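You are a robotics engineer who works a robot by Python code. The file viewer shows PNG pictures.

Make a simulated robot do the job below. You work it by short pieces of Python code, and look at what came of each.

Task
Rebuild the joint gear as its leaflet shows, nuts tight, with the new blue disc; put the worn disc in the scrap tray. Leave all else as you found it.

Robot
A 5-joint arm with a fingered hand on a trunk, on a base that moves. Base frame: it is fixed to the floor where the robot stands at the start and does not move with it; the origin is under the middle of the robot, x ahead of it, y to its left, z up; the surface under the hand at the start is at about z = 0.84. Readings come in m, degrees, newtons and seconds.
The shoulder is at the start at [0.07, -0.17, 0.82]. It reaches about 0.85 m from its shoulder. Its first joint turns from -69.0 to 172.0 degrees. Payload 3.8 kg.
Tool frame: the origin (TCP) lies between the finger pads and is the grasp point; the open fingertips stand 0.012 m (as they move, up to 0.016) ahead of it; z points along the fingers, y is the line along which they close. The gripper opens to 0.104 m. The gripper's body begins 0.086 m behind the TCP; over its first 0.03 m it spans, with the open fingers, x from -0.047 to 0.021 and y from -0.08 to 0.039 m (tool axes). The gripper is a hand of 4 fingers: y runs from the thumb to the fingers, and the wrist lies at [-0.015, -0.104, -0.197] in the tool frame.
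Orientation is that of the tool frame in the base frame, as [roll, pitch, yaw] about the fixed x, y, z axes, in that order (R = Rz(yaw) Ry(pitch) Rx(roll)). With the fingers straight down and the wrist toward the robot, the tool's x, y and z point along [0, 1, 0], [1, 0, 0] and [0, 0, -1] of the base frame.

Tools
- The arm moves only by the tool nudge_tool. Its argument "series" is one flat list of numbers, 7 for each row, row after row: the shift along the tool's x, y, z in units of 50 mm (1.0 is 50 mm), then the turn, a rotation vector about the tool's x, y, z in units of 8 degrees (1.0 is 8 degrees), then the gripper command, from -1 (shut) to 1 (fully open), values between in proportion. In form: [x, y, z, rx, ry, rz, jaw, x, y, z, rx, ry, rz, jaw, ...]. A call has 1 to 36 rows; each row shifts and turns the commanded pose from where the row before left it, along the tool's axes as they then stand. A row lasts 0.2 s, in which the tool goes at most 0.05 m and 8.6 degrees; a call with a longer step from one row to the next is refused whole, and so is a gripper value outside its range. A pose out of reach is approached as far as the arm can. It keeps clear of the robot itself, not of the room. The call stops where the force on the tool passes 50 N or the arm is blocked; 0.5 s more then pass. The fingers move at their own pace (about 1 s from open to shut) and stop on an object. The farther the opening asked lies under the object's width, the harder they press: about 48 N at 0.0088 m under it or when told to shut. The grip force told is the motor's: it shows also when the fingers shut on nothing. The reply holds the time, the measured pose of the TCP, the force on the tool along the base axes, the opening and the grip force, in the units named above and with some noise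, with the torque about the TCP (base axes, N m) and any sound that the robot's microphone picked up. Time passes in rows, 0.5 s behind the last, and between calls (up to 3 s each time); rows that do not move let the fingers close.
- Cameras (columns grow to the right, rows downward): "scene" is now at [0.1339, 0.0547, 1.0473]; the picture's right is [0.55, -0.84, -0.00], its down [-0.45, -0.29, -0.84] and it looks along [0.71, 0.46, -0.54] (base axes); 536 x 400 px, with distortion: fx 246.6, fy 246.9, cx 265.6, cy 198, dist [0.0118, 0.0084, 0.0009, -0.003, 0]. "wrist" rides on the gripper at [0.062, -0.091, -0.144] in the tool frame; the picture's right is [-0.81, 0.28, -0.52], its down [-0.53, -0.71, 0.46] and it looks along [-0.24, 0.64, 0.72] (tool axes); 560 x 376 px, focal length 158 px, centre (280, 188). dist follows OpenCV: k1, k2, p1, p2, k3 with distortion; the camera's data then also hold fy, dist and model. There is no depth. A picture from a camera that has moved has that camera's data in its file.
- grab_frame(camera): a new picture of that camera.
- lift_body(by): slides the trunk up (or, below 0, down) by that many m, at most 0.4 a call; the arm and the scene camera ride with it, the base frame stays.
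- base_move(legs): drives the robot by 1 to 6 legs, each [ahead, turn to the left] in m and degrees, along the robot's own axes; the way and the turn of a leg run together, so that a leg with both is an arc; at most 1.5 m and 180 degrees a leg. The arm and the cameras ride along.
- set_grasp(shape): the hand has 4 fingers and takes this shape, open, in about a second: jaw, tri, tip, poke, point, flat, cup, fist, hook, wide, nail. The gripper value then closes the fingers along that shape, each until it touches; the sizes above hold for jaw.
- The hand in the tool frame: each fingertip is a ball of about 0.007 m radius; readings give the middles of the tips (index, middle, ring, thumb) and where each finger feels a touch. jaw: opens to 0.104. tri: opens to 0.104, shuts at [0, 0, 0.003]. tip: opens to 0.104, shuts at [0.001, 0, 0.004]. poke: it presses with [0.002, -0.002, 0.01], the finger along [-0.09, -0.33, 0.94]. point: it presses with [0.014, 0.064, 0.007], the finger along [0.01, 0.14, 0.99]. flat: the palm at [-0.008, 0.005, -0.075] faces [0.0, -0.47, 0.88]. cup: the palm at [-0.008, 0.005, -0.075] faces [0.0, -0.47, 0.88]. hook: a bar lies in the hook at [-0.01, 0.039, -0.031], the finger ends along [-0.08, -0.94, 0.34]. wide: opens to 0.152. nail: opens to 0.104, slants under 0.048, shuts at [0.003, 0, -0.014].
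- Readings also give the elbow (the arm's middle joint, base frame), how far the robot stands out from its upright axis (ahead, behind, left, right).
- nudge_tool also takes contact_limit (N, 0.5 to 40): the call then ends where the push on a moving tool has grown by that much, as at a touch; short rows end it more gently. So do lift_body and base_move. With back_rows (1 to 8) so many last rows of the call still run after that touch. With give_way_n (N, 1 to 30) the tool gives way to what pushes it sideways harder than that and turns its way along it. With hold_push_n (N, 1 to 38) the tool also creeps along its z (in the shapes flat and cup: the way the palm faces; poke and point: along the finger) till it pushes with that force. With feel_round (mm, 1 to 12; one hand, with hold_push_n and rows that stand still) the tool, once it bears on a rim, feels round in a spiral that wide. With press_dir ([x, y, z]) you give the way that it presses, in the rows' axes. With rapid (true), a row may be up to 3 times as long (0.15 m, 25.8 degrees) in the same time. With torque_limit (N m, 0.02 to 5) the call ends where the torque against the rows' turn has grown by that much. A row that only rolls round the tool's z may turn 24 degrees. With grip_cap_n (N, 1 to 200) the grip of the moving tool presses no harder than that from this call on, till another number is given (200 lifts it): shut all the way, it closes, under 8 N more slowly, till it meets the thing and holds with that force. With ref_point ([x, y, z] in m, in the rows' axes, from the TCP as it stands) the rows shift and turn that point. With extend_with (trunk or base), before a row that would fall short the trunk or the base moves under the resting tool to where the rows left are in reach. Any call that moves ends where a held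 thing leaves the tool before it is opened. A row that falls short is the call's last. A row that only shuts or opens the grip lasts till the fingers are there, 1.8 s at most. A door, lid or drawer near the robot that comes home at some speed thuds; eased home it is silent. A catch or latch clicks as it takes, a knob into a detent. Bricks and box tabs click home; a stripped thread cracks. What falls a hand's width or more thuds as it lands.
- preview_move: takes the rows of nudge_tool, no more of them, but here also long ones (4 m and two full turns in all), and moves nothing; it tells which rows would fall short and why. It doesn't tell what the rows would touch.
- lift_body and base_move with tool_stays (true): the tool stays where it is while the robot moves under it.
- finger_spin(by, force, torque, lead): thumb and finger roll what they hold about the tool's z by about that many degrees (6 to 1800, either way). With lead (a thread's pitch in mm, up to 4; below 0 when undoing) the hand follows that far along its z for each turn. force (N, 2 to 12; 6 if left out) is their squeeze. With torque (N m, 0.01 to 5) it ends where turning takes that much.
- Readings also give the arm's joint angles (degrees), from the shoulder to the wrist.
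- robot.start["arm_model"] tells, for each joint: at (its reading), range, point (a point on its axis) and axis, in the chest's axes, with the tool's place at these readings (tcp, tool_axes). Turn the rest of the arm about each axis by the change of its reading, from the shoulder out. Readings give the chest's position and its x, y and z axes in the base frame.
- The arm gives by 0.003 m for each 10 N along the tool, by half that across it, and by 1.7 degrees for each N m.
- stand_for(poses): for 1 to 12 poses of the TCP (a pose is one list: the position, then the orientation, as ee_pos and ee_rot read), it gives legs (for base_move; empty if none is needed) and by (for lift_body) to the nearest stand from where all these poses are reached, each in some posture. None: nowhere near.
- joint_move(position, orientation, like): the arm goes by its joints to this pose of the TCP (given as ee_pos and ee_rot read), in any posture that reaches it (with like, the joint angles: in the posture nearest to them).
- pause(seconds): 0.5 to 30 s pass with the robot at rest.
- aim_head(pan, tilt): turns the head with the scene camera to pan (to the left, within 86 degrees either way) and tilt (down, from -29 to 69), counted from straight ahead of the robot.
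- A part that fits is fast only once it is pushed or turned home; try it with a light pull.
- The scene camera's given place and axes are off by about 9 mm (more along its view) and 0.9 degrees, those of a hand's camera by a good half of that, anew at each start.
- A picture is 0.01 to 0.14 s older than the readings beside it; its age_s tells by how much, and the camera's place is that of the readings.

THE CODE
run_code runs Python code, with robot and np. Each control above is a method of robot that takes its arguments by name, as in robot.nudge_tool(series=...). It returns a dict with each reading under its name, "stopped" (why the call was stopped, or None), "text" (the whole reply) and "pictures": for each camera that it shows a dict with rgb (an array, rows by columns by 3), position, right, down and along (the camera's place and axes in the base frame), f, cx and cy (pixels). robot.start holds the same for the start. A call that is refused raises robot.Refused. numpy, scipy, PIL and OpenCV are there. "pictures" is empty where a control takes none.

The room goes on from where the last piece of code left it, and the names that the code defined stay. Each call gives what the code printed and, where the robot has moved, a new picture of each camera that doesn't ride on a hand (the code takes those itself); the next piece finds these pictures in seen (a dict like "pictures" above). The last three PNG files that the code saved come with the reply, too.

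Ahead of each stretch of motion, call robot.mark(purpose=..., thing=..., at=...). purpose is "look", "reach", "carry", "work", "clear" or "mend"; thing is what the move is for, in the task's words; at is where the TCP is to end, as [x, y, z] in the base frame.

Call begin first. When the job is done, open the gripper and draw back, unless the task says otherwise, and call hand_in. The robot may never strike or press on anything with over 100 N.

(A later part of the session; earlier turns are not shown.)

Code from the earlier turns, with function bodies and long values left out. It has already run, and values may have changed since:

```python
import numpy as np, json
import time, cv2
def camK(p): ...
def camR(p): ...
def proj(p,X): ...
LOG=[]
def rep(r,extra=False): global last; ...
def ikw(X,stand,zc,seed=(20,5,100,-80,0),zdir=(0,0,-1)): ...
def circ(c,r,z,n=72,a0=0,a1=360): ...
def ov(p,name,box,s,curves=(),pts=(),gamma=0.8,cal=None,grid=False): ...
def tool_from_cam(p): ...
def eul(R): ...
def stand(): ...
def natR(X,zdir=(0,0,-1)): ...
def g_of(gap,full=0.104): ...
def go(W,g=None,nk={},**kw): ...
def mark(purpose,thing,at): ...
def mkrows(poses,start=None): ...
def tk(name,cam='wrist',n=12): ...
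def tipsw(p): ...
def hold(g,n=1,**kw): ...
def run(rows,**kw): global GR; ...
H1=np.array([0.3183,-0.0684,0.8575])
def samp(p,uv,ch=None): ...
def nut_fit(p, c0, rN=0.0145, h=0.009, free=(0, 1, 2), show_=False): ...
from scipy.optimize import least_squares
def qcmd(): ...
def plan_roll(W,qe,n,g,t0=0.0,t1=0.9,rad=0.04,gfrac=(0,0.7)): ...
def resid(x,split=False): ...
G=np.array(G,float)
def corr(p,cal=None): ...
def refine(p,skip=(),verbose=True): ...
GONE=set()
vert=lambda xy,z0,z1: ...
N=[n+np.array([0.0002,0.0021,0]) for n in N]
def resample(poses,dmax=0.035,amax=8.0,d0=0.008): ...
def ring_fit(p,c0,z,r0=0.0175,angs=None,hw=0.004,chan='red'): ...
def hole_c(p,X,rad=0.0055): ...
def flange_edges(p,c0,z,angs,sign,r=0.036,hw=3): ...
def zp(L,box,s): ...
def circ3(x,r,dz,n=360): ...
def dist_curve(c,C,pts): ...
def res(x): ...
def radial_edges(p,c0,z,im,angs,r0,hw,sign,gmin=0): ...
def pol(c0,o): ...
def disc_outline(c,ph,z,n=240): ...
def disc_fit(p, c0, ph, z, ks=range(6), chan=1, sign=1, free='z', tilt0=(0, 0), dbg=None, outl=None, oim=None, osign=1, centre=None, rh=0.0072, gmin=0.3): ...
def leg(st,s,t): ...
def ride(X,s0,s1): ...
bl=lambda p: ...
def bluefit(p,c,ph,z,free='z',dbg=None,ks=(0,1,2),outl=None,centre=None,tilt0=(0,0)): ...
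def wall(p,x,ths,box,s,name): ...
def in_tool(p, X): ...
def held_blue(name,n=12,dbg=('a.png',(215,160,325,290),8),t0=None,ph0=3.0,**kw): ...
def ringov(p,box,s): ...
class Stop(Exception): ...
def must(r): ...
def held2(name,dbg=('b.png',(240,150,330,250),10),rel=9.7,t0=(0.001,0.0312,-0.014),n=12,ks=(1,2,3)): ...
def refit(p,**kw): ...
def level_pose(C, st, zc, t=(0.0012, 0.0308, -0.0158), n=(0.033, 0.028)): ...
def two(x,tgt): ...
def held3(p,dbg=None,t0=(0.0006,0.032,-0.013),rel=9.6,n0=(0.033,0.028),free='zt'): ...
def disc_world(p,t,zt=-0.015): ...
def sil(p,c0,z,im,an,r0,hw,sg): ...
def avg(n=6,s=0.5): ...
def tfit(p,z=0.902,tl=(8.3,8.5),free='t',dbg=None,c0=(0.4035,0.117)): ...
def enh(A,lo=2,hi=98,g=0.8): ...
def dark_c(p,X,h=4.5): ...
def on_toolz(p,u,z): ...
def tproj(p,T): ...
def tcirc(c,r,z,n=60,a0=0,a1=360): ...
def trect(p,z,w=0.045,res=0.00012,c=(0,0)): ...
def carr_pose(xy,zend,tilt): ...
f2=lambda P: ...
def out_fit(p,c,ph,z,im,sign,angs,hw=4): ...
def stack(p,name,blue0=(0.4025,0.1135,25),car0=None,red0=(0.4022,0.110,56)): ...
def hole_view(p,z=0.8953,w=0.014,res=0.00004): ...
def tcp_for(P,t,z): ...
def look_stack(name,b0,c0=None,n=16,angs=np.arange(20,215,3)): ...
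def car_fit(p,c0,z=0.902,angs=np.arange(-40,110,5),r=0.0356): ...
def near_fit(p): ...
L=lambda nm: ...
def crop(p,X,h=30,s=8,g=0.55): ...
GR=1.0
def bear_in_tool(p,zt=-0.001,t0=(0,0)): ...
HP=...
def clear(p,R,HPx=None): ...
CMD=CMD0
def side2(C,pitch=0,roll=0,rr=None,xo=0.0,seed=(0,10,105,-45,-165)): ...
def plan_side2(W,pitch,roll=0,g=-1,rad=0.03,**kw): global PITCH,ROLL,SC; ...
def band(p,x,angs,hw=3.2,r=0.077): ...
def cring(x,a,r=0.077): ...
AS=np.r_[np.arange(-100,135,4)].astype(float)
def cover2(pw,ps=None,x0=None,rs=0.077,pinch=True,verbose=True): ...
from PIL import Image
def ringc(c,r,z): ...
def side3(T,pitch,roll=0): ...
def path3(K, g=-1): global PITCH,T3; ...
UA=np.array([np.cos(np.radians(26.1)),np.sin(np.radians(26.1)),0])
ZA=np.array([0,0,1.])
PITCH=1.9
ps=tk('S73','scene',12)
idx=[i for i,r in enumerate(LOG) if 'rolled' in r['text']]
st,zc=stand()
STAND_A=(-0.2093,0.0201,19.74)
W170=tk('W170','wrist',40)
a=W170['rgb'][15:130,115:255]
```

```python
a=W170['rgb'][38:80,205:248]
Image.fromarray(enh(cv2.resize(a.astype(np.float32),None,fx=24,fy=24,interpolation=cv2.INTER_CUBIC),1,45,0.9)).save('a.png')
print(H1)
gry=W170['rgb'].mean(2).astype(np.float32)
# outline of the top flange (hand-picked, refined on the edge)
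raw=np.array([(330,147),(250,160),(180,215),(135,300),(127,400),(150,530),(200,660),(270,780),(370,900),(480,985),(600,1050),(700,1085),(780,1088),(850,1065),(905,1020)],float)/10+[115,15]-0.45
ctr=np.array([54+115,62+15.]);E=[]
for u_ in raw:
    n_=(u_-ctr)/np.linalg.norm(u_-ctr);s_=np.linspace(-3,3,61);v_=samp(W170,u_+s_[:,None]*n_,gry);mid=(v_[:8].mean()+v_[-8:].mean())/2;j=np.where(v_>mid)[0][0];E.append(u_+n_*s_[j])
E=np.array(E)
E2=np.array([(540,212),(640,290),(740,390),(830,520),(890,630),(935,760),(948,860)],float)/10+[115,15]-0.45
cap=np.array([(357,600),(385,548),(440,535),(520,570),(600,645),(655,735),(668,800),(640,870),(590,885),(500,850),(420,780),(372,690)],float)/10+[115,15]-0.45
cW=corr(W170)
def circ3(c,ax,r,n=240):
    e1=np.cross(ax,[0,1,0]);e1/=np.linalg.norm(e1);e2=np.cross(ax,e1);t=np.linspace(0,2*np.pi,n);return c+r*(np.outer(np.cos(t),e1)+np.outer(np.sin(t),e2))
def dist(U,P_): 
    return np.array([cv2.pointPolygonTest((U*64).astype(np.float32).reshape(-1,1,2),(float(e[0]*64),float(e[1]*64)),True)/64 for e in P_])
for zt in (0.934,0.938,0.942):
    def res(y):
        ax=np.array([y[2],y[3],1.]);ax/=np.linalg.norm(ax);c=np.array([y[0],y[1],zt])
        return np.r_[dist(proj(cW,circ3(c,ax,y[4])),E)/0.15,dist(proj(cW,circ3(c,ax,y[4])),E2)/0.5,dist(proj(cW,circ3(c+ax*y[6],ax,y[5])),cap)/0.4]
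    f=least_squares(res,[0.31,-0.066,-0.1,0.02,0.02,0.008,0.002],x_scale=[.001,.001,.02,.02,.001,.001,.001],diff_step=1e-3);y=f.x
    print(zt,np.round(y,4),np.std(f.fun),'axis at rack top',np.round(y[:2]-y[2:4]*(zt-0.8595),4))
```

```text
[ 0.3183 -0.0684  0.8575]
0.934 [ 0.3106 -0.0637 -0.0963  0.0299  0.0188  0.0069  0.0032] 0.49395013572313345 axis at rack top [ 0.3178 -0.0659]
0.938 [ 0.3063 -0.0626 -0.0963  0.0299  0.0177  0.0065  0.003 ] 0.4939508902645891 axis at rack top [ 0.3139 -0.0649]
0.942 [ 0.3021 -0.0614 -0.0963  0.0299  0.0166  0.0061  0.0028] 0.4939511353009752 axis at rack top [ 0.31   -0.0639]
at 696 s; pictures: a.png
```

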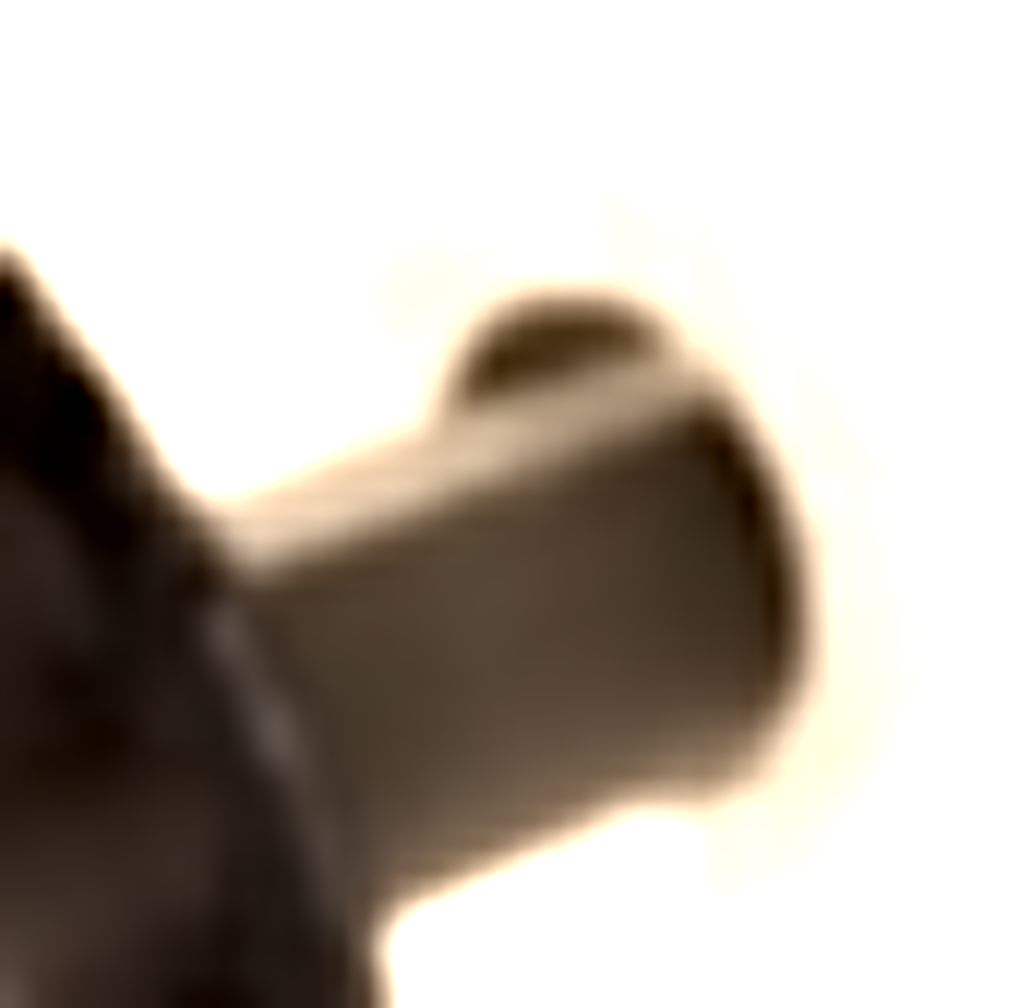

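```python
KAX=np.array([-0.0963,0.0299,1.]);KAX/=np.linalg.norm(KAX);KC=np.array([0.3111,-0.0638,0.9335])
def shaft_prof(p,c,ax,zs,w=0.009):
    cp=corr(p);out=[]
    for zz in zs:
        X=c+ax*(zz-c[2])/ax[2];d=X-cp['position'];e=np.cross(ax,d);e/=np.linalg.norm(e)   # e: to the left as seen
        s=np.arange(-w,w+1e-6,0.0005);out.append(samp(p,proj(cp,X+s[:,None]*e)))
    print('view az %.1f el %.1f dist %.3f'%(np.degrees(np.arctan2(d[1],d[0])),np.degrees(np.arcsin(d[2]/np.linalg.norm(d))),np.linalg.norm(d)),'left dir',np.round(e,2))
    return s,np.array(out)
s_,o=shaft_prof(W170,KC,KAX,[0.872,0.876,0.880,0.884])
print(' '.join('%4.1f'%(a*1000) for a in s_))
for l in o: print(' '.join('%4.0f'%a for a in l))
ims=[]
for n in ['W161','W162','W163','W164','W165','W166','W167','W63','W64','W65','W66','W67']:
    w=L(n);u_=proj(corr(w),[KC+KAX*(-0.058)])[0];print(n,np.round(w['position'],3),np.round(u_))
    if 15<u_[0]<545 and 15<u_[1]<360:
        x0,y0=int(u_[0])-20,max(0,int(u_[1])-20);a=w['rgb'][y0:y0+40,x0:x0+40]
        im=enh(cv2.resize(a.astype(np.float32),None,fx=8,fy=8,interpolation=cv2.INTER_CUBIC),1,70,0.8);cv2.putText(im,n,(5,20),0,0.7,(255,0,0),2);ims.append(im)
while len(ims)%4: ims.append(ims[0]*0)
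Image.fromarray(np.vstack([np.hstack(ims[i:i+4]) for i in range(0,len(ims),4)])).save('a.png')
```

```text
view az -14.8 el -55.4 dist 0.145 left dir [ 0.25  0.97 -0.01]
-9.0 -8.5 -8.0 -7.5 -7.0 -6.5 -6.0 -5.5 -5.0 -4.5 -4.0 -3.5 -3.0 -2.5 -2.0 -1.5 -1.0 -0.5  0.0  0.5  1.0  1.5  2.0  2.5  3.0  3.5  4.0  4.5  5.0  5.5  6.0  6.5  7.0  7.5  8.0  8.5  9.0
 111  109  107  106  104  104  104  103  104   95   77   72   68   50   36   34   33   33   33   33   33   33   33   34   35   36   38   40   43   52   78  107  121  123  122  121  123
 119  117  115  114  112  112  110  108  108  100   79   73   69   51   35   32   32   32   32   32   32   32   32   33   34   35   37   40   43   55   88  122  134  135  134  134  135
 125  125  125  126  124  121  121  120  119  108   85   75   70   50   34   31   31   31   31   31   31   31   31   32   33   34   36   40   44   58   96  133  144  143  144  144  145
 133  134  134  134  133  130  128  130  126  108   82   70   61   46   32   29   28   29   28   28   29   29   29   29   30   32   34   37   42   61  103  140  154  156  155  153  152
W161 [ 0.089 -0.128  0.927] [144. 205.]
W162 [ 0.235 -0.041  1.025] [240.  53.]
W163 [ 0.235 -0.041  1.02 ] [236.  56.]
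W164 [ 0.237 -0.043  1.009] [231.  60.]
W165 [ 0.236 -0.043  1.002] [225.  63.]
W166 [ 0.237 -0.043  1.003] [227.  62.]
W167 [ 0.237 -0.04   1.002] [224.  60.]
W63 [ 0.236 -0.038  1.005] [221.  62.]
W64 [ 0.236 -0.038  1.006] [222.  62.]
W65 [ 0.236 -0.036  1.012] [225.  60.]
W66 [ 0.233 -0.038  1.031] [238.  54.]
W67 [ 0.089 -0.127  0.947] [156. 190.]
at 696 s; pictures: a.png
```

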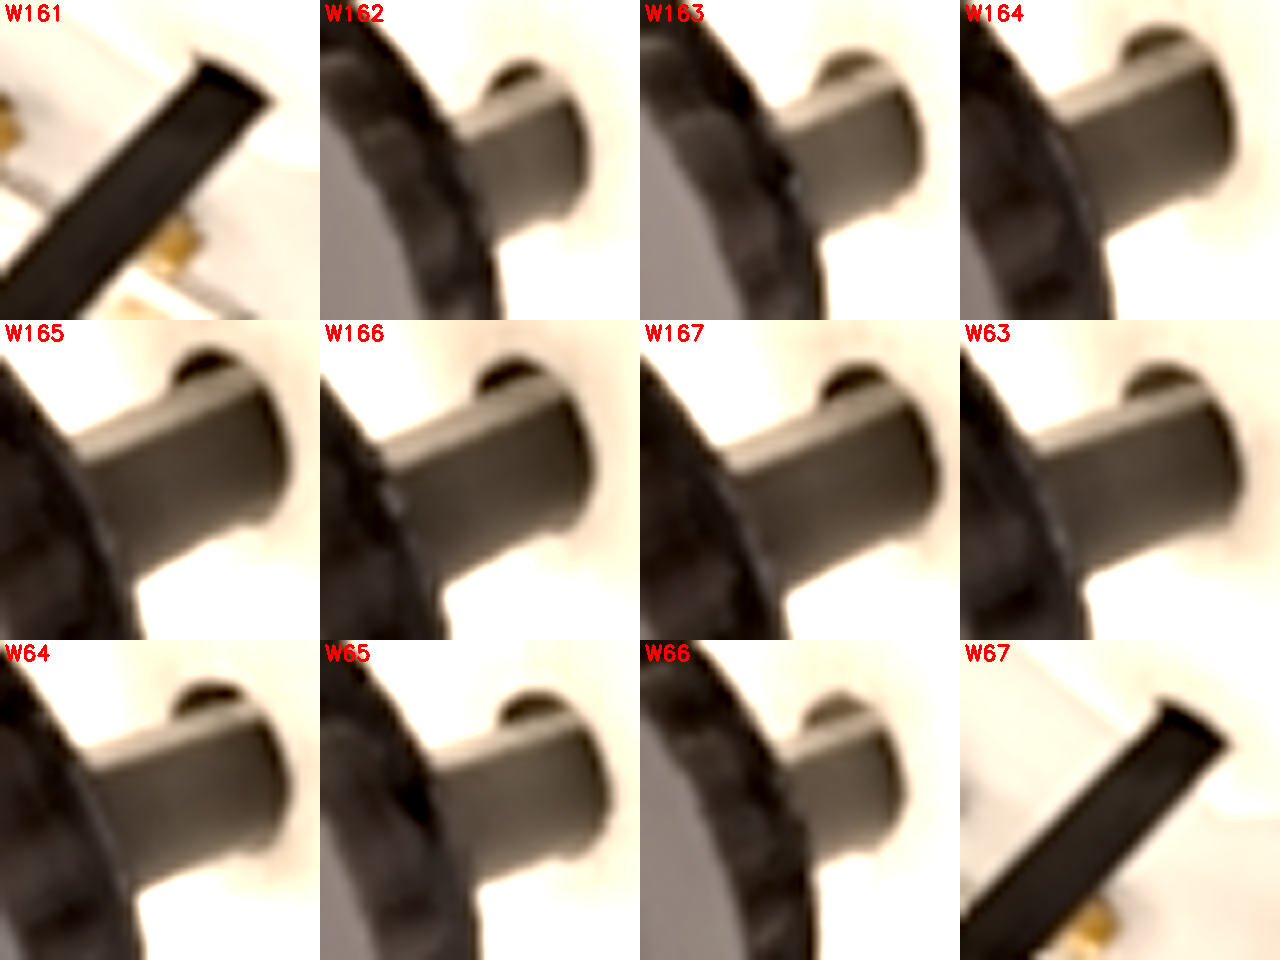

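```python
def clear(p,R,HPx=None):
    W=p+(HP if HPx is None else HPx)@R.T;out={}
    def cyl(c,r,z): 
        dh=np.linalg.norm(W[:,:2]-c,axis=1)-r;dz=W[:,2]-z;return np.where((dh>0)&(dz>0),np.hypot(dh,dz),np.maximum(dh,dz)).min()
    dx=0.1965+0.0432*W[:,1]-W[:,0];dz=W[:,2]-0.8406;out['bench']=np.where((dx>0)&(dz>0),np.hypot(dx,dz),np.maximum(dx,dz)).min()
    out['gear']=cyl(np.array(G),0.077,0.93);out['knob']=cyl(np.array([0.311,-0.064]),0.022,0.94)
    return out
NB={1:np.array([0.5172,0.001]),0:np.array([0.5171,-0.0481]),2:np.array([0.518,-0.0929])}
p0,R0=CMD;CMD0=CMD;GR0=GR
g1=g_of(0.026)
pre=[(p0,R0,g1)]+[(*side3(p0-UA*d+ZA*h,PITCH),g1) for d,h in ((0.010,0),(0.022,0.0005),(0.034,0.006))]
CMD=pre[-1][:2];GR=g1
END=np.r_[NB[1]-[0.012,0],0.925]
ok,qe,Re=ikw(END,st,zc);print(qe)
poses,Q=plan_roll([p0-UA*0.045+ZA*0.075,[0.40,0.04,0.995],[0.49,0.005,0.975],END],qe,240,0.5,t0=0.03,t1=0.97,rad=0.04,gfrac=(0.3,1))
for i in range(0,240,12): print(i,np.round(poses[i][0],3),np.round(Q[i],0),{k:round(float(v_),3) for k,v_ in clear(*poses[i][:2]).items()})
pss=resample(poses,d0=0.012);CMD=CMD0;GR=GR0
rows=mkrows(pre+pss);Aa=np.array(rows).reshape(-1,7);print(len(Aa),np.round(np.linalg.norm(Aa[:,3:6],axis=1)*8,1),np.round(np.linalg.norm(Aa[:,:3],axis=1)*50))
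print(robot.preview_move(series=rows)['text'])
# leaflet foot
cS=corr(ps)
def back(p,uv,zz):
    K,dd=camK(p);n_=cv2.undistortPoints(np.array([[uv]],float),K,dd)[0,0];d=camR(p).T@np.r_[n_,1];return p['position']+d*(zz-p['position'][2])/d[2]
print(back(cS,(705/2.5,447/2.5),0.8406),back(cS,(978/2.5,503/2.5),0.8406))
```

```text
[ 39.3205  23.6192  64.8172 -73.7569  30.9951]
0 [0.309 0.065 0.921] [  -8.   12.  117.  -58. -165.] {'bench': 0.02, 'gear': 0.018, 'knob': 0.07}
12 [0.308 0.064 0.93 ] [  -8.   12.  119.  -58. -161.] {'bench': 0.026, 'gear': 0.018, 'knob': 0.073}
24 [0.306 0.063 0.94 ] [  -7.   11.  120.  -59. -152.] {'bench': 0.034, 'gear': 0.018, 'knob': 0.078}
36 [0.305 0.062 0.953] [  -7.   11.  123.  -60. -142.] {'bench': 0.047, 'gear': 0.018, 'knob': 0.08}
48 [0.304 0.061 0.967] [  -7.   11.  125.  -60. -132.] {'bench': 0.062, 'gear': 0.021, 'knob': 0.083}
60 [0.31  0.059 0.981] [  -5.   12.  126.  -61. -122.] {'bench': 0.078, 'gear': 0.021, 'knob': 0.087}
72 [0.324 0.055 0.989] [  -2.   13.  125.  -62. -111.] {'bench': 0.091, 'gear': 0.023, 'knob': 0.085}
84 [0.341 0.052 0.992] [   1.   15.  123.  -63. -100.] {'bench': 0.099, 'gear': 0.015, 'knob': 0.079}
96 [0.359 0.048 0.993] [  4.  16. 120. -64. -89.] {'bench': 0.107, 'gear': 0.018, 'knob': 0.074}
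108 [0.377 0.044 0.993] [  8.  17. 117. -65. -77.] {'bench': 0.116, 'gear': 0.026, 'knob': 0.072}
120 [0.395 0.04  0.993] [ 11.  18. 113. -66. -66.] {'bench': 0.124, 'gear': 0.035, 'knob': 0.071}
132 [0.413 0.034 0.991] [ 15.  20. 109. -67. -55.] {'bench': 0.126, 'gear': 0.036, 'knob': 0.072}
144 [0.43  0.028 0.988] [ 18.  21. 105. -68. -43.] {'bench': 0.126, 'gear': 0.037, 'knob': 0.076}
156 [0.447 0.022 0.985] [ 21.  22. 100. -69. -32.] {'bench': 0.123, 'gear': 0.038, 'knob': 0.082}
168 [0.463 0.016 0.981] [ 25.  23.  95. -69. -21.] {'bench': 0.117, 'gear': 0.047, 'knob': 0.091}
180 [0.477 0.01  0.975] [ 28.  24.  89. -70. -10.] {'bench': 0.111, 'gear': 0.051, 'knob': 0.102}
192 [0.489 0.006 0.966] [ 31.  24.  84. -71.   0.] {'bench': 0.103, 'gear': 0.048, 'knob': 0.113}
204 [0.496 0.003 0.954] [ 34.  24.  78. -72.  10.] {'bench': 0.094, 'gear': 0.04, 'knob': 0.116}
216 [0.5   0.002 0.943] [ 36.  24.  73. -73.  19.] {'bench': 0.085, 'gear': 0.032, 'knob': 0.112}
228 [0.503 0.002 0.932] [ 38.  24.  69. -74.  28.] {'bench': 0.078, 'gear': 0.026, 'knob': 0.109}
31 [0.  0.3 0.2 0.1 5.  7.9 7.4 7.7 7.7 8.3 7.4 8.5 7.  8.1 8.3 7.5 7.6 7.7 7.8 7.9 8.  8.1 8.1 7.1 8.1 8.1 7.9 7.5 8.1 7.7 5.8] [ 0. 10. 12. 13. 10.  9.  9. 10. 11. 13. 12. 14. 12. 14. 14. 13. 13. 13. 12. 12. 12. 12. 11. 10. 11. 10.  9.  9.  9.  8.  9.]
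every row is in reach
fingertips at the last pose, as now bent (base frame): [[0.513, 0.009, 0.92], [0.512, -0.008, 0.92], [0.499, -0.023, 0.99], [0.498, 0.002, 0.921]]
[0.591  0.1733 0.8406] [ 0.5894 -0.2462  0.8406]
at 696 s; pictures: scene
```

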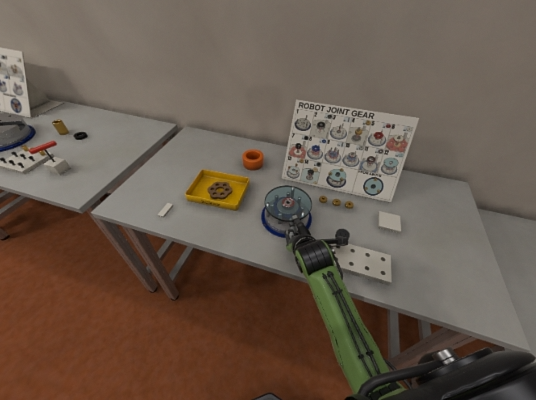

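```python
CMD=pre[-1][:2];GR=g1
END=np.r_[NB[1]-[0.008,0],0.915]
ok,qe,Re=ikw(END,st,zc)
poses,Q=plan_roll([p0-UA*0.045+ZA*0.085,[0.40,0.04,1.005],[0.495,0.003,0.975],END],qe,240,0.8,t0=0.03,t1=0.97,rad=0.04,gfrac=(0.45,1))
print({k:round(min(clear(*p_[:2])[k] for p_ in poses),3) for k in ('bench','gear','knob')})
pss=resample(poses,d0=0.012);CMD=CMD0;GR=GR0
rowsA=mkrows(pre);rowsB=mkrows(pss,start=pre[-1][:2]);rows=rowsA+rowsB
Aa=np.array(rows).reshape(-1,7);print(len(Aa),np.linalg.norm(Aa[:,3:6],axis=1).max()*8)
assert 'every row is in reach' in robot.preview_move(series=rows)['text']
mark('clear','clear cover',END)
r=must(run(rows))
mark('reach','first nut',[*NB[1],0.8525])
r=rep(robot.set_grasp(shape='tip'));GR=1.0
GONE|={'n1_none'}
W171=tk('W171','wrist',16);S171=tk('S171','scene',24);refine(W171);refine(S171)
ov(W171,'a.png',(140,100,400,340),5,[circ(NB[i],0.0139,0.8553,30) for i in NB],tipsw(W171),gamma=0.7)
q=L('S62');refine(q)
cr=[cring(np.array([G[0],G[1],0.9145,0,0]),np.arange(0,360,5),0.0765)]
Image.fromarray(np.hstack([ov(q,None,(258,176,318,236),12,cr),ov(S171,None,(258,176,318,236),12,cr)])).save('b.png')
```

```text
{'bench': np.float64(0.02), 'gear': np.float64(0.017), 'knob': np.float64(0.07)}
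31 8.390286025826791
t 703.5 pos [0.5091, 0.0016, 0.9152] rot [179.7, 0.1, 83.4] F [-0.1, -0.7, -0.4] M [-0.03, 0.03, -0.01] gap 0.0923 grip 0.0 stopped: None
    joint angles: [39.7, 23.5, 0.0, 62.0, 0.0, -71.0, 30.5]
    joints allow a turn about the tool's z of: [0.0, 0.0]
    chest position: [-0.2721, -0.0131, 1.2938]
    meas [0.5103 0.0016 0.9149] [179.8    0.02  83.33] | cmd [0.5092 0.001  0.915 ] [-180.     -0.     83.26] kept 
    tips [[0.0091, 0.0548, 0.0041], [-0.0085, 0.054, 0.0036], [-0.0243, -0.0064, -0.0549], [-0.001, -0.0554, 0.0032]]
t 704.4 pos [0.5092, 0.0015, 0.915] rot [179.7, 0.1, 83.4] F [-0.1, 0.5, 0.1] M [-0.02, -0.01, 0.01] gap 0.097 grip 0.1 stopped: None
    joint angles: [39.7, 23.5, 0.0, 62.0, 0.0, -71.0, 30.5]
    chest position: [-0.2719, -0.0129, 1.2938]
   refine 0 1 [-0.91 -0.48 -0.05  0.43 -0.64  0.39] rms 0.82
   refine 14 2 [-0.04 -0.1   0.05  0.33  0.    0.25] rms 0.51
   refine 13 9 [-0.07 -0.03  0.07  0.06 -0.13  0.42] rms 0.37
at 709 s; pictures: scene, a.png, b.png
```

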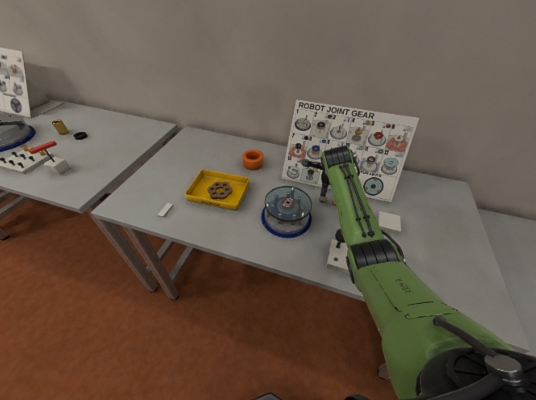

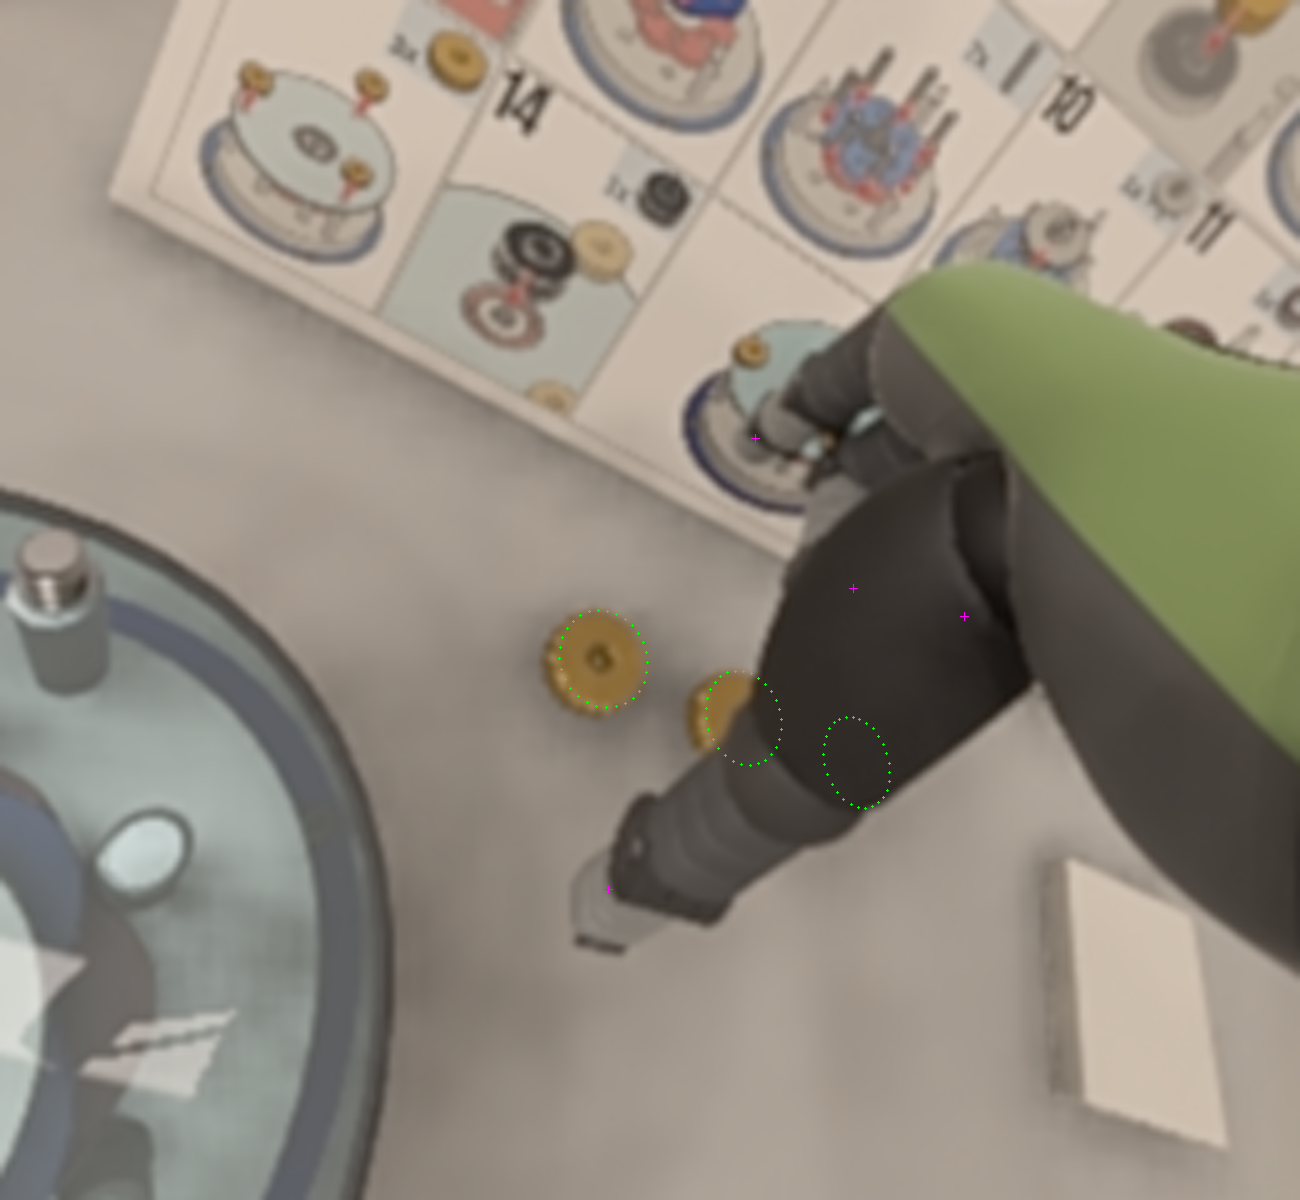

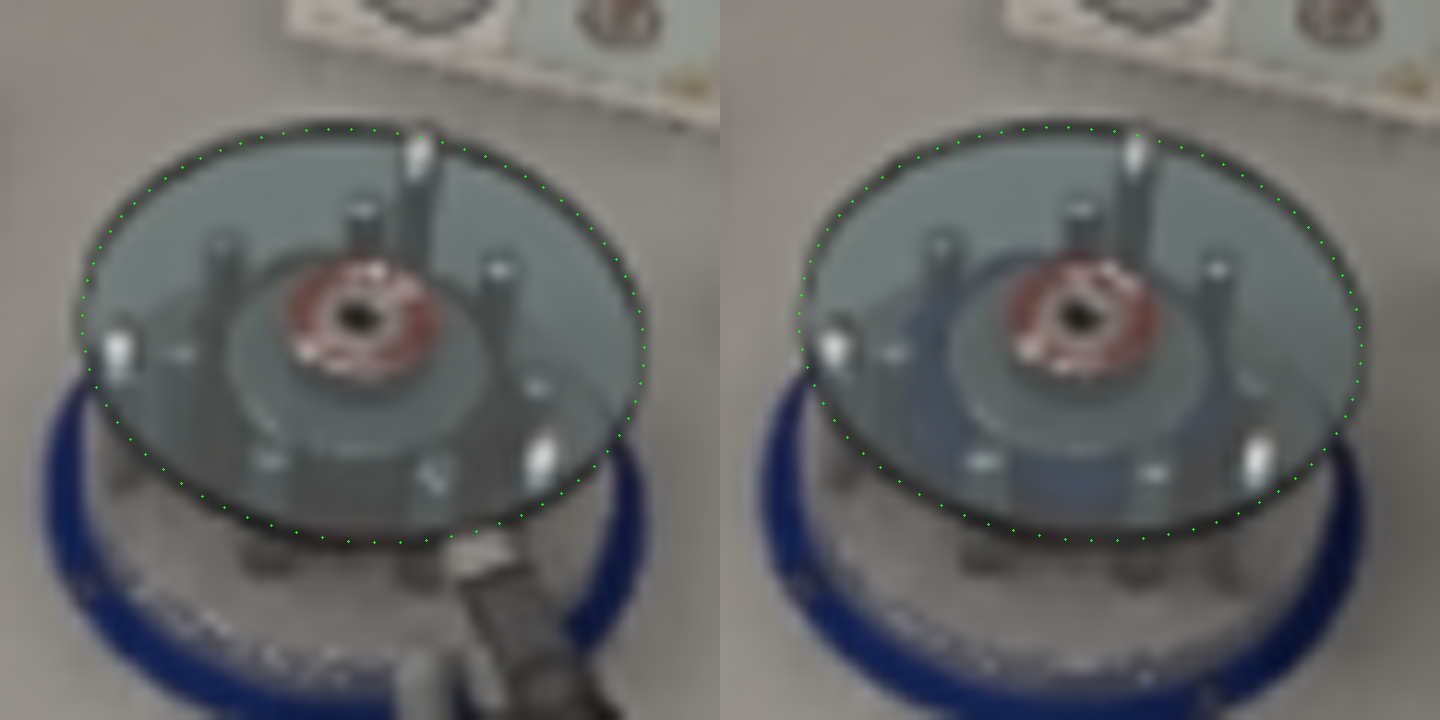

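```python
for qq in (q,S171):
    xx=np.array([G[0],G[1],0.9145,0,0]);E,n_,ok=band(qq,xx,AS,2.6,0.0765)
    e=((proj(corr(qq),cring(xx,AS,0.0765))-E)*n_).sum(1)
    print([ (int(a0),round(float(np.mean(e[ok&(np.abs((np.array(AS)-a0+180)%360-180)<15)])),2)) for a0 in range(-90,200,30) if (ok&(np.abs((np.array(AS)-a0+180)%360-180)<15)).any()])
W171.pop('dp',None)
for zt in (0.850,0.8525,0.8553):
    print(zt,nut_fit(W171,[*NB[1],zt],rN=0.0139,free=(0,1)),nut_fit(W170,[*NB[1],zt],rN=0.0139,free=(0,1)))
a=ov(W171,None,(235,205,300,260),10,gamma=0.7);b=ov(W170,None,(115,100,205,182),int(550/82*1)+0,gamma=0.7)
Image.fromarray(a).save('a.png');ov(W170,'b.png',(115,100,205,182),13,[circ(NB[i],0.0139,zz,30) for i in NB for zz in (0.8553,0.8463)],gamma=0.7)
ov(W171,'c.png',(130,195,185,250),18,[circ(N[0],0.004,0.928,30),circ(N[0],0.0075,0.911,30)],gamma=0.7);
```

```text
[(-90, 0.15), (-60, 0.21), (-30, 0.14), (0, -0.04), (30, 0.06), (60, 0.04), (90, 0.02), (120, 0.13)]
[(-90, -0.14), (-60, -0.11), (-30, -0.06), (0, -0.14), (30, 0.08), (60, 0.1), (90, 0.32), (120, 0.46)]
0.85 (array([0.5196, 0.0007, 0.85  ]), 61, np.float64(0.11553267837183573), np.float64(-0.10193997263409985)) (array([0.5236, 0.0023, 0.85  ]), 61, np.float64(0.38865880039776046), np.float64(0.12332205378513804))
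0.8525 (array([0.5186, 0.0016, 0.8525]), 61, np.float64(0.1173866862983151), np.float64(-0.003365975841797962)) (array([0.5193, 0.0016, 0.8525]), 61, np.float64(0.33731691386989876), np.float64(0.19010095517254183))
0.8553 (array([0.5175, 0.0026, 0.8553]), 61, np.float64(0.12046075402594703), np.float64(0.10957256076047431)) (array([0.5143, 0.0008, 0.8553]), 61, np.float64(0.2911429977020757), np.float64(0.27033522169336327))
at 709 s; pictures: a.png, b.png, c.png
```

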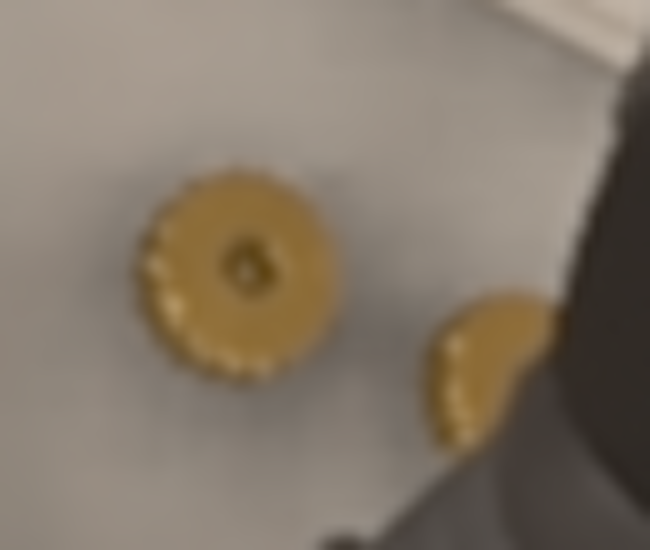

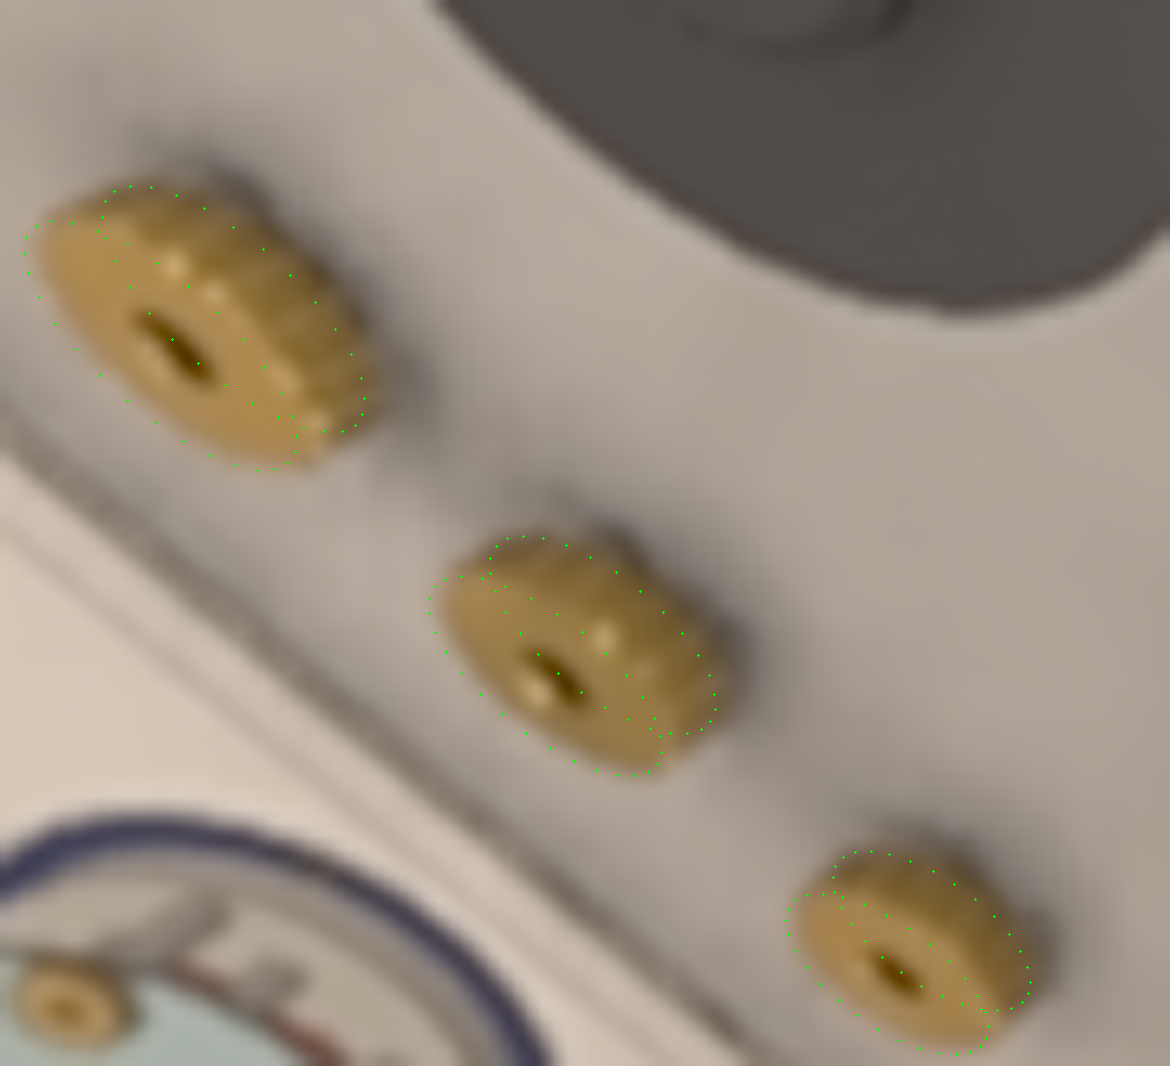

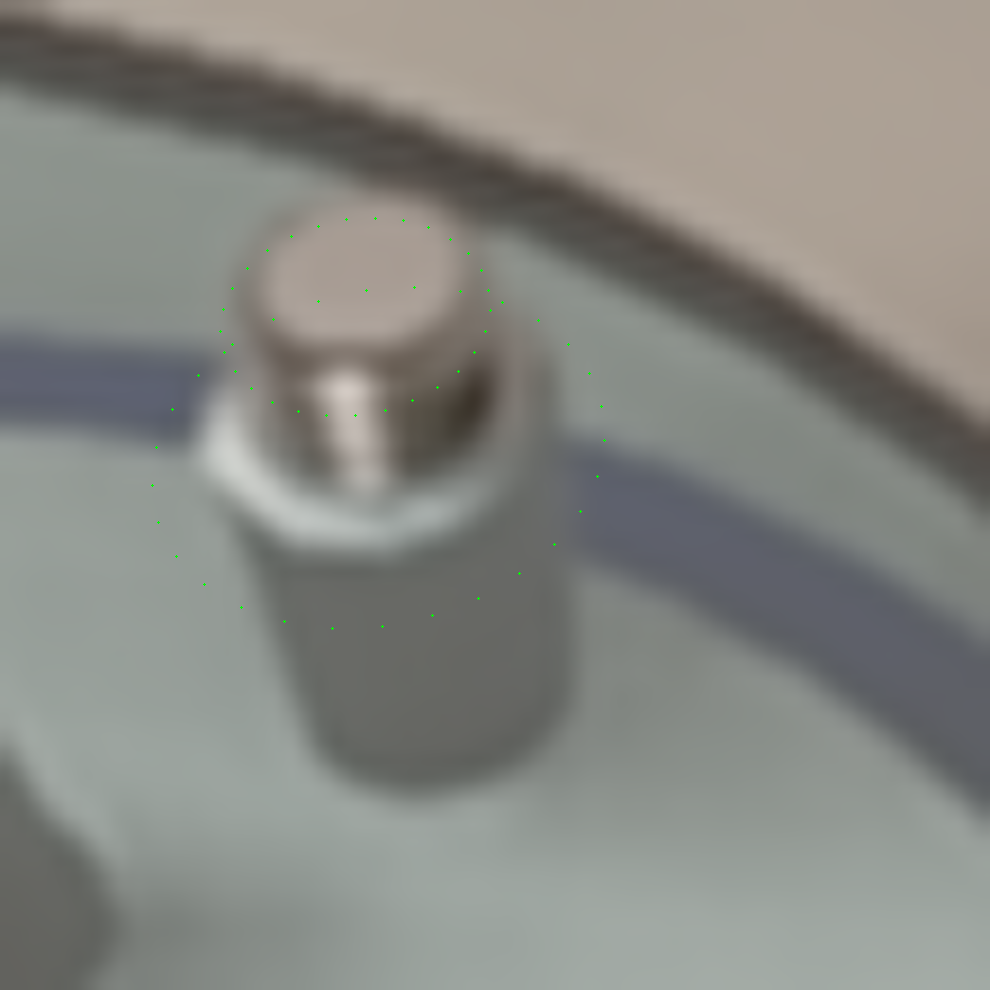

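```python
def pick_nut(c,name,via=()):
    R_=natR([c[0],c[1],0.8525]);X=np.r_[c,0.8525]-R_@np.array([0.0007,0.001,0])-[0.0005,0.0003,0]
    mark('reach',name,X)
    must(go(list(via)+[X+[0,0,0.025],X],g_of(0.042),vmax=0.025,v1=0.006,rad=0.015,gfrac=(0,0.7)))
    r=must(hold(-1,1,grip_cap_n=10))
    assert r['finger_gap']>0.02,'no nut'
    return r
def carry_nut(i,name,via):
    p_=CMD[0];R_=natR([N[i][0],N[i][1],0.95]);X=np.r_[N[i][:2],0.950]-R_@np.array([0.0007,0.001,0])
    mark('carry',name,[X[0],X[1],0.937])
    r=must(go([p_+[0,0,0.05]]+via+[X+[0,0,0.012],X],-1,vmax=0.032,v0=0.008,v1=0.006,rad=0.03))
    assert r['finger_gap']>0.02,'lost'
r=pick_nut(np.array([0.5183,0.0018]),'first nut')
GONE|={'n1'}
carry_nut(0,'first nut',[[0.505,0.035,0.96]])
W172=tk('W172','wrist',24);refine(W172)
ov(W172,'a.png',(215,165,315,265),11,[circ(N[0],0.004,0.930,30)],tipsw(W172),gamma=0.7)
print(nut_fit(W172,[CMD[0][0],CMD[0][1],CMD[0][2]+0.001],rN=0.0139,free=(0,1)),nut_fit(W172,[CMD[0][0],CMD[0][1],CMD[0][2]+0.001],rN=0.0139,free=(0,1,2)))
```

```text
t 710.8 pos [0.5177, 0.0027, 0.8531] rot [-179.7, 0.0, 86.0] F [0.3, 0.1, 0.5] M [-0.02, -0.01, 0.0] gap 0.0451 grip 24.8 stopped: None
    touch: [[0.003, 0.0309, 0.0122], -, -, -]
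    joint angles: [41.1, 22.0, 0.0, 47.3, 0.0, -57.1, 28.0]
    joints allow a turn about the tool's z of: [0.0, 0.0]
    chest position: [-0.2719, -0.0128, 1.2938]
    meas [0.5177 0.0018 0.8526] [-179.8     0.01   86.02] | cmd [0.5168 0.0009 0.8525] [-180.     -0.     86.01] kept 
    tips [[0.0001, 0.0285, 0.0033], [-0.0084, -0.0038, -0.0469], [-0.0243, -0.0064, -0.0549], [0.0008, -0.0292, 0.003]]
t 711.5 pos [0.5174, 0.0022, 0.8529] rot [-179.7, 0.1, 86.0] F [0.0, 0.1, -0.4] M [-0.04, 0.01, -0.01] gap 0.0302 grip 9.9 stopped: None
    mean force: [-0.11, -0.03, 0.5]
    touch: [[0.001, 0.0146, 0.0035], -, -, [0.0001, -0.0147, 0.0016]]
    joint angles: [41.0, 22.0, 0.0, 47.3, 0.0, -57.1, 28.0]
    joints allow a turn about the tool's z of: [0.0, 0.0]
    chest position: [-0.2719, -0.0129, 1.2938]
    meas [0.5173 0.0013 0.8521] [-179.75    0.08   86.01] | cmd [0.5168 0.0009 0.8525] [-180.     -0.     86.01] kept 
    tips [[0.0009, 0.0178, 0.0031], [-0.0084, -0.0027, -0.0541], [-0.0245, -0.0076, -0.0621], [-0.0002, -0.0199, 0.0026]]
t 713.9 pos [0.469, 0.1107, 0.9502] rot [179.9, 0.0, 100.0] F [-0.3, 0.8, -0.4] M [-0.01, -0.01, -0.02] gap 0.027 grip 10.3 stopped: None
    touch: [[0.001, 0.014, 0.0031], -, -, [0.0002, -0.0146, 0.0032]]
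    joint angles: [41.4, 14.2, 0.0, 70.4, 0.0, -76.9, 17.8]
    joints allow a turn about the tool's z of: [0.0, 0.0]
    chest position: [-0.2719, -0.0128, 1.2938]
    meas [0.4692 0.1106 0.9499] [179.89  -0.04 100.01] | cmd [0.4683 0.1105 0.95  ] [180.    -0.   100.15] kept 
    tips [[0.0003, 0.0178, 0.0033], [-0.0084, -0.0026, -0.0589], [-0.0252, -0.0046, -0.0659], [0.0001, -0.0214, 0.0029]]
   refine 0 0 [0. 0. 0. 0. 0. 0.] rms 0.0
(array([0.4678, 0.1095, 0.951 ]), 48, np.float64(0.4410756375130699), np.float64(0.4957693217803431)) (array([0.4773, 0.1059, 0.9383]), 55, np.float64(0.5626366783888322), np.float64(0.05642170279666093))
at 714 s; pictures: scene, a.png
```

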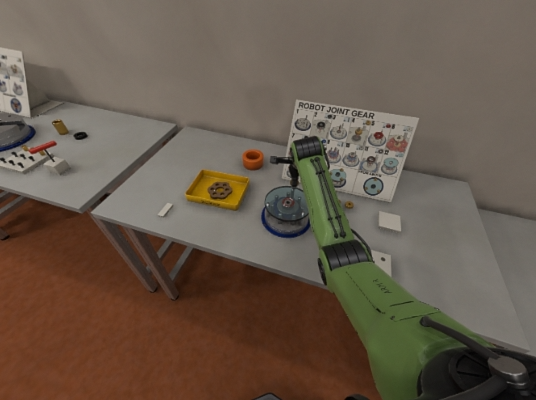

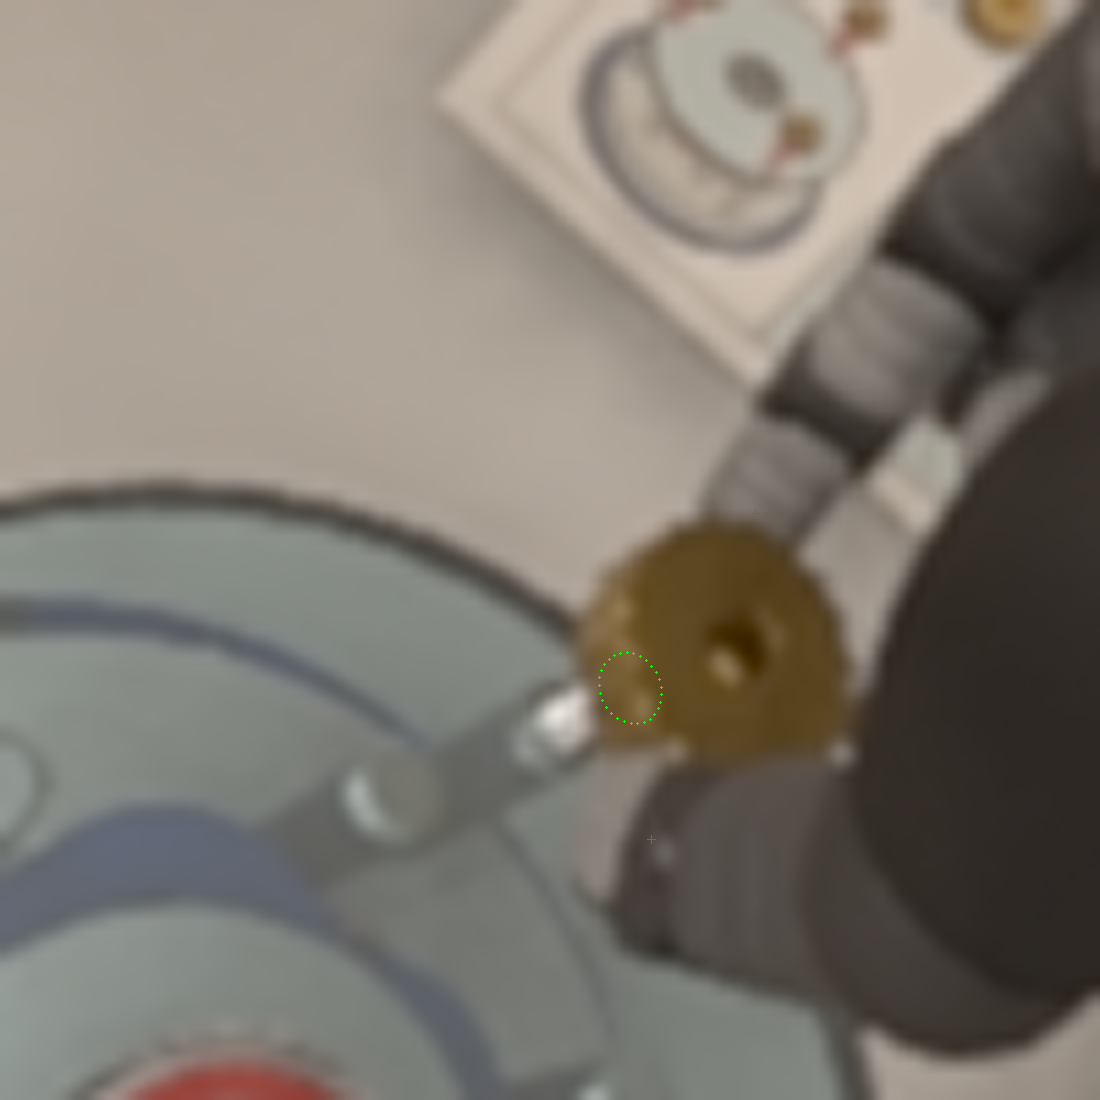

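```python
def nut_hole(p,guess=(281.6,224),rad=6):
    a=p['rgb'];x0,y0=int(guess[0])-rad,int(guess[1])-rad
    return a[y0:y0+2*rad+1,x0:x0+2*rad+1]
def nut_tool(p,zt=-0.001):
    a,R=tool_from_cam(p);q_=dict(p);q_.pop('dp',None)
    f=nut_fit(q_,a+R@np.array([0,0,zt]),rN=0.0143,free=(0,1));return np.round(R.T@(f[0]-a),4),f[1:]
for n in ('W34','W37','W39','W172'):
    w=L(n);a,R=tool_from_cam(w);print(n,nut_tool(w),np.round(a,4),w.get('r',{}).get('touch'))
ims=[]
for n,i in (('W34',2),('W37',0),('W172',0)):
    w=L(n);w.pop('dp',None);ims.append(ov(w,None,(240,200,305,255),7,[circ(N[i],0.004,0.930,24),circ(N[i],0.004,0.9175,24),circ(N[i],0.006,0.911,30),circ(N[i],0.006,0.868,30)],gamma=0.6))
Image.fromarray(np.hstack(ims)).save('a.png')
ov(W172,'b.png',(235,205,285,255),20,[circ(N[0],0.004,0.930,24),circ(N[0],0.004,0.9175,24),circ(N[0],0.006,0.868,30),circ(G,0.077,0.9175,400)],gamma=0.7);
```

```text
W34 (array([ 0.0018,  0.0006, -0.001 ]), (52, np.float64(0.3165164259328205), np.float64(0.4707799480923462))) [0.366  0.0545 0.9538] [[0.0, 0.0142, 0.0044], None, None, [0.0006, -0.0135, 0.0032]]
W37 (array([ 0.0019,  0.0007, -0.001 ]), (52, np.float64(0.4102005342917454), np.float64(0.5806823609033579))) [0.4702 0.1113 0.956 ] [[0.0011, 0.0161, 0.0042], None, None, [0.0001, -0.0122, 0.0031]]
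W39 (array([ 0.0052,  0.0006, -0.001 ]), (55, np.float64(0.3938499867705977), np.float64(0.434557242922922))) [0.3724 0.1708 0.9544] [[0.0016, 0.0148, 0.0041], None, None, [0.0022, -0.0126, 0.0022]]
W172 (array([-0.001 , -0.0016, -0.001 ]), (47, np.float64(0.5058390170529283), np.float64(0.5680686962102361))) [0.469  0.1104 0.9497] [[0.001, 0.014, 0.0031], None, None, [0.0002, -0.0146, 0.0032]]
at 714 s; pictures: a.png, b.png
```

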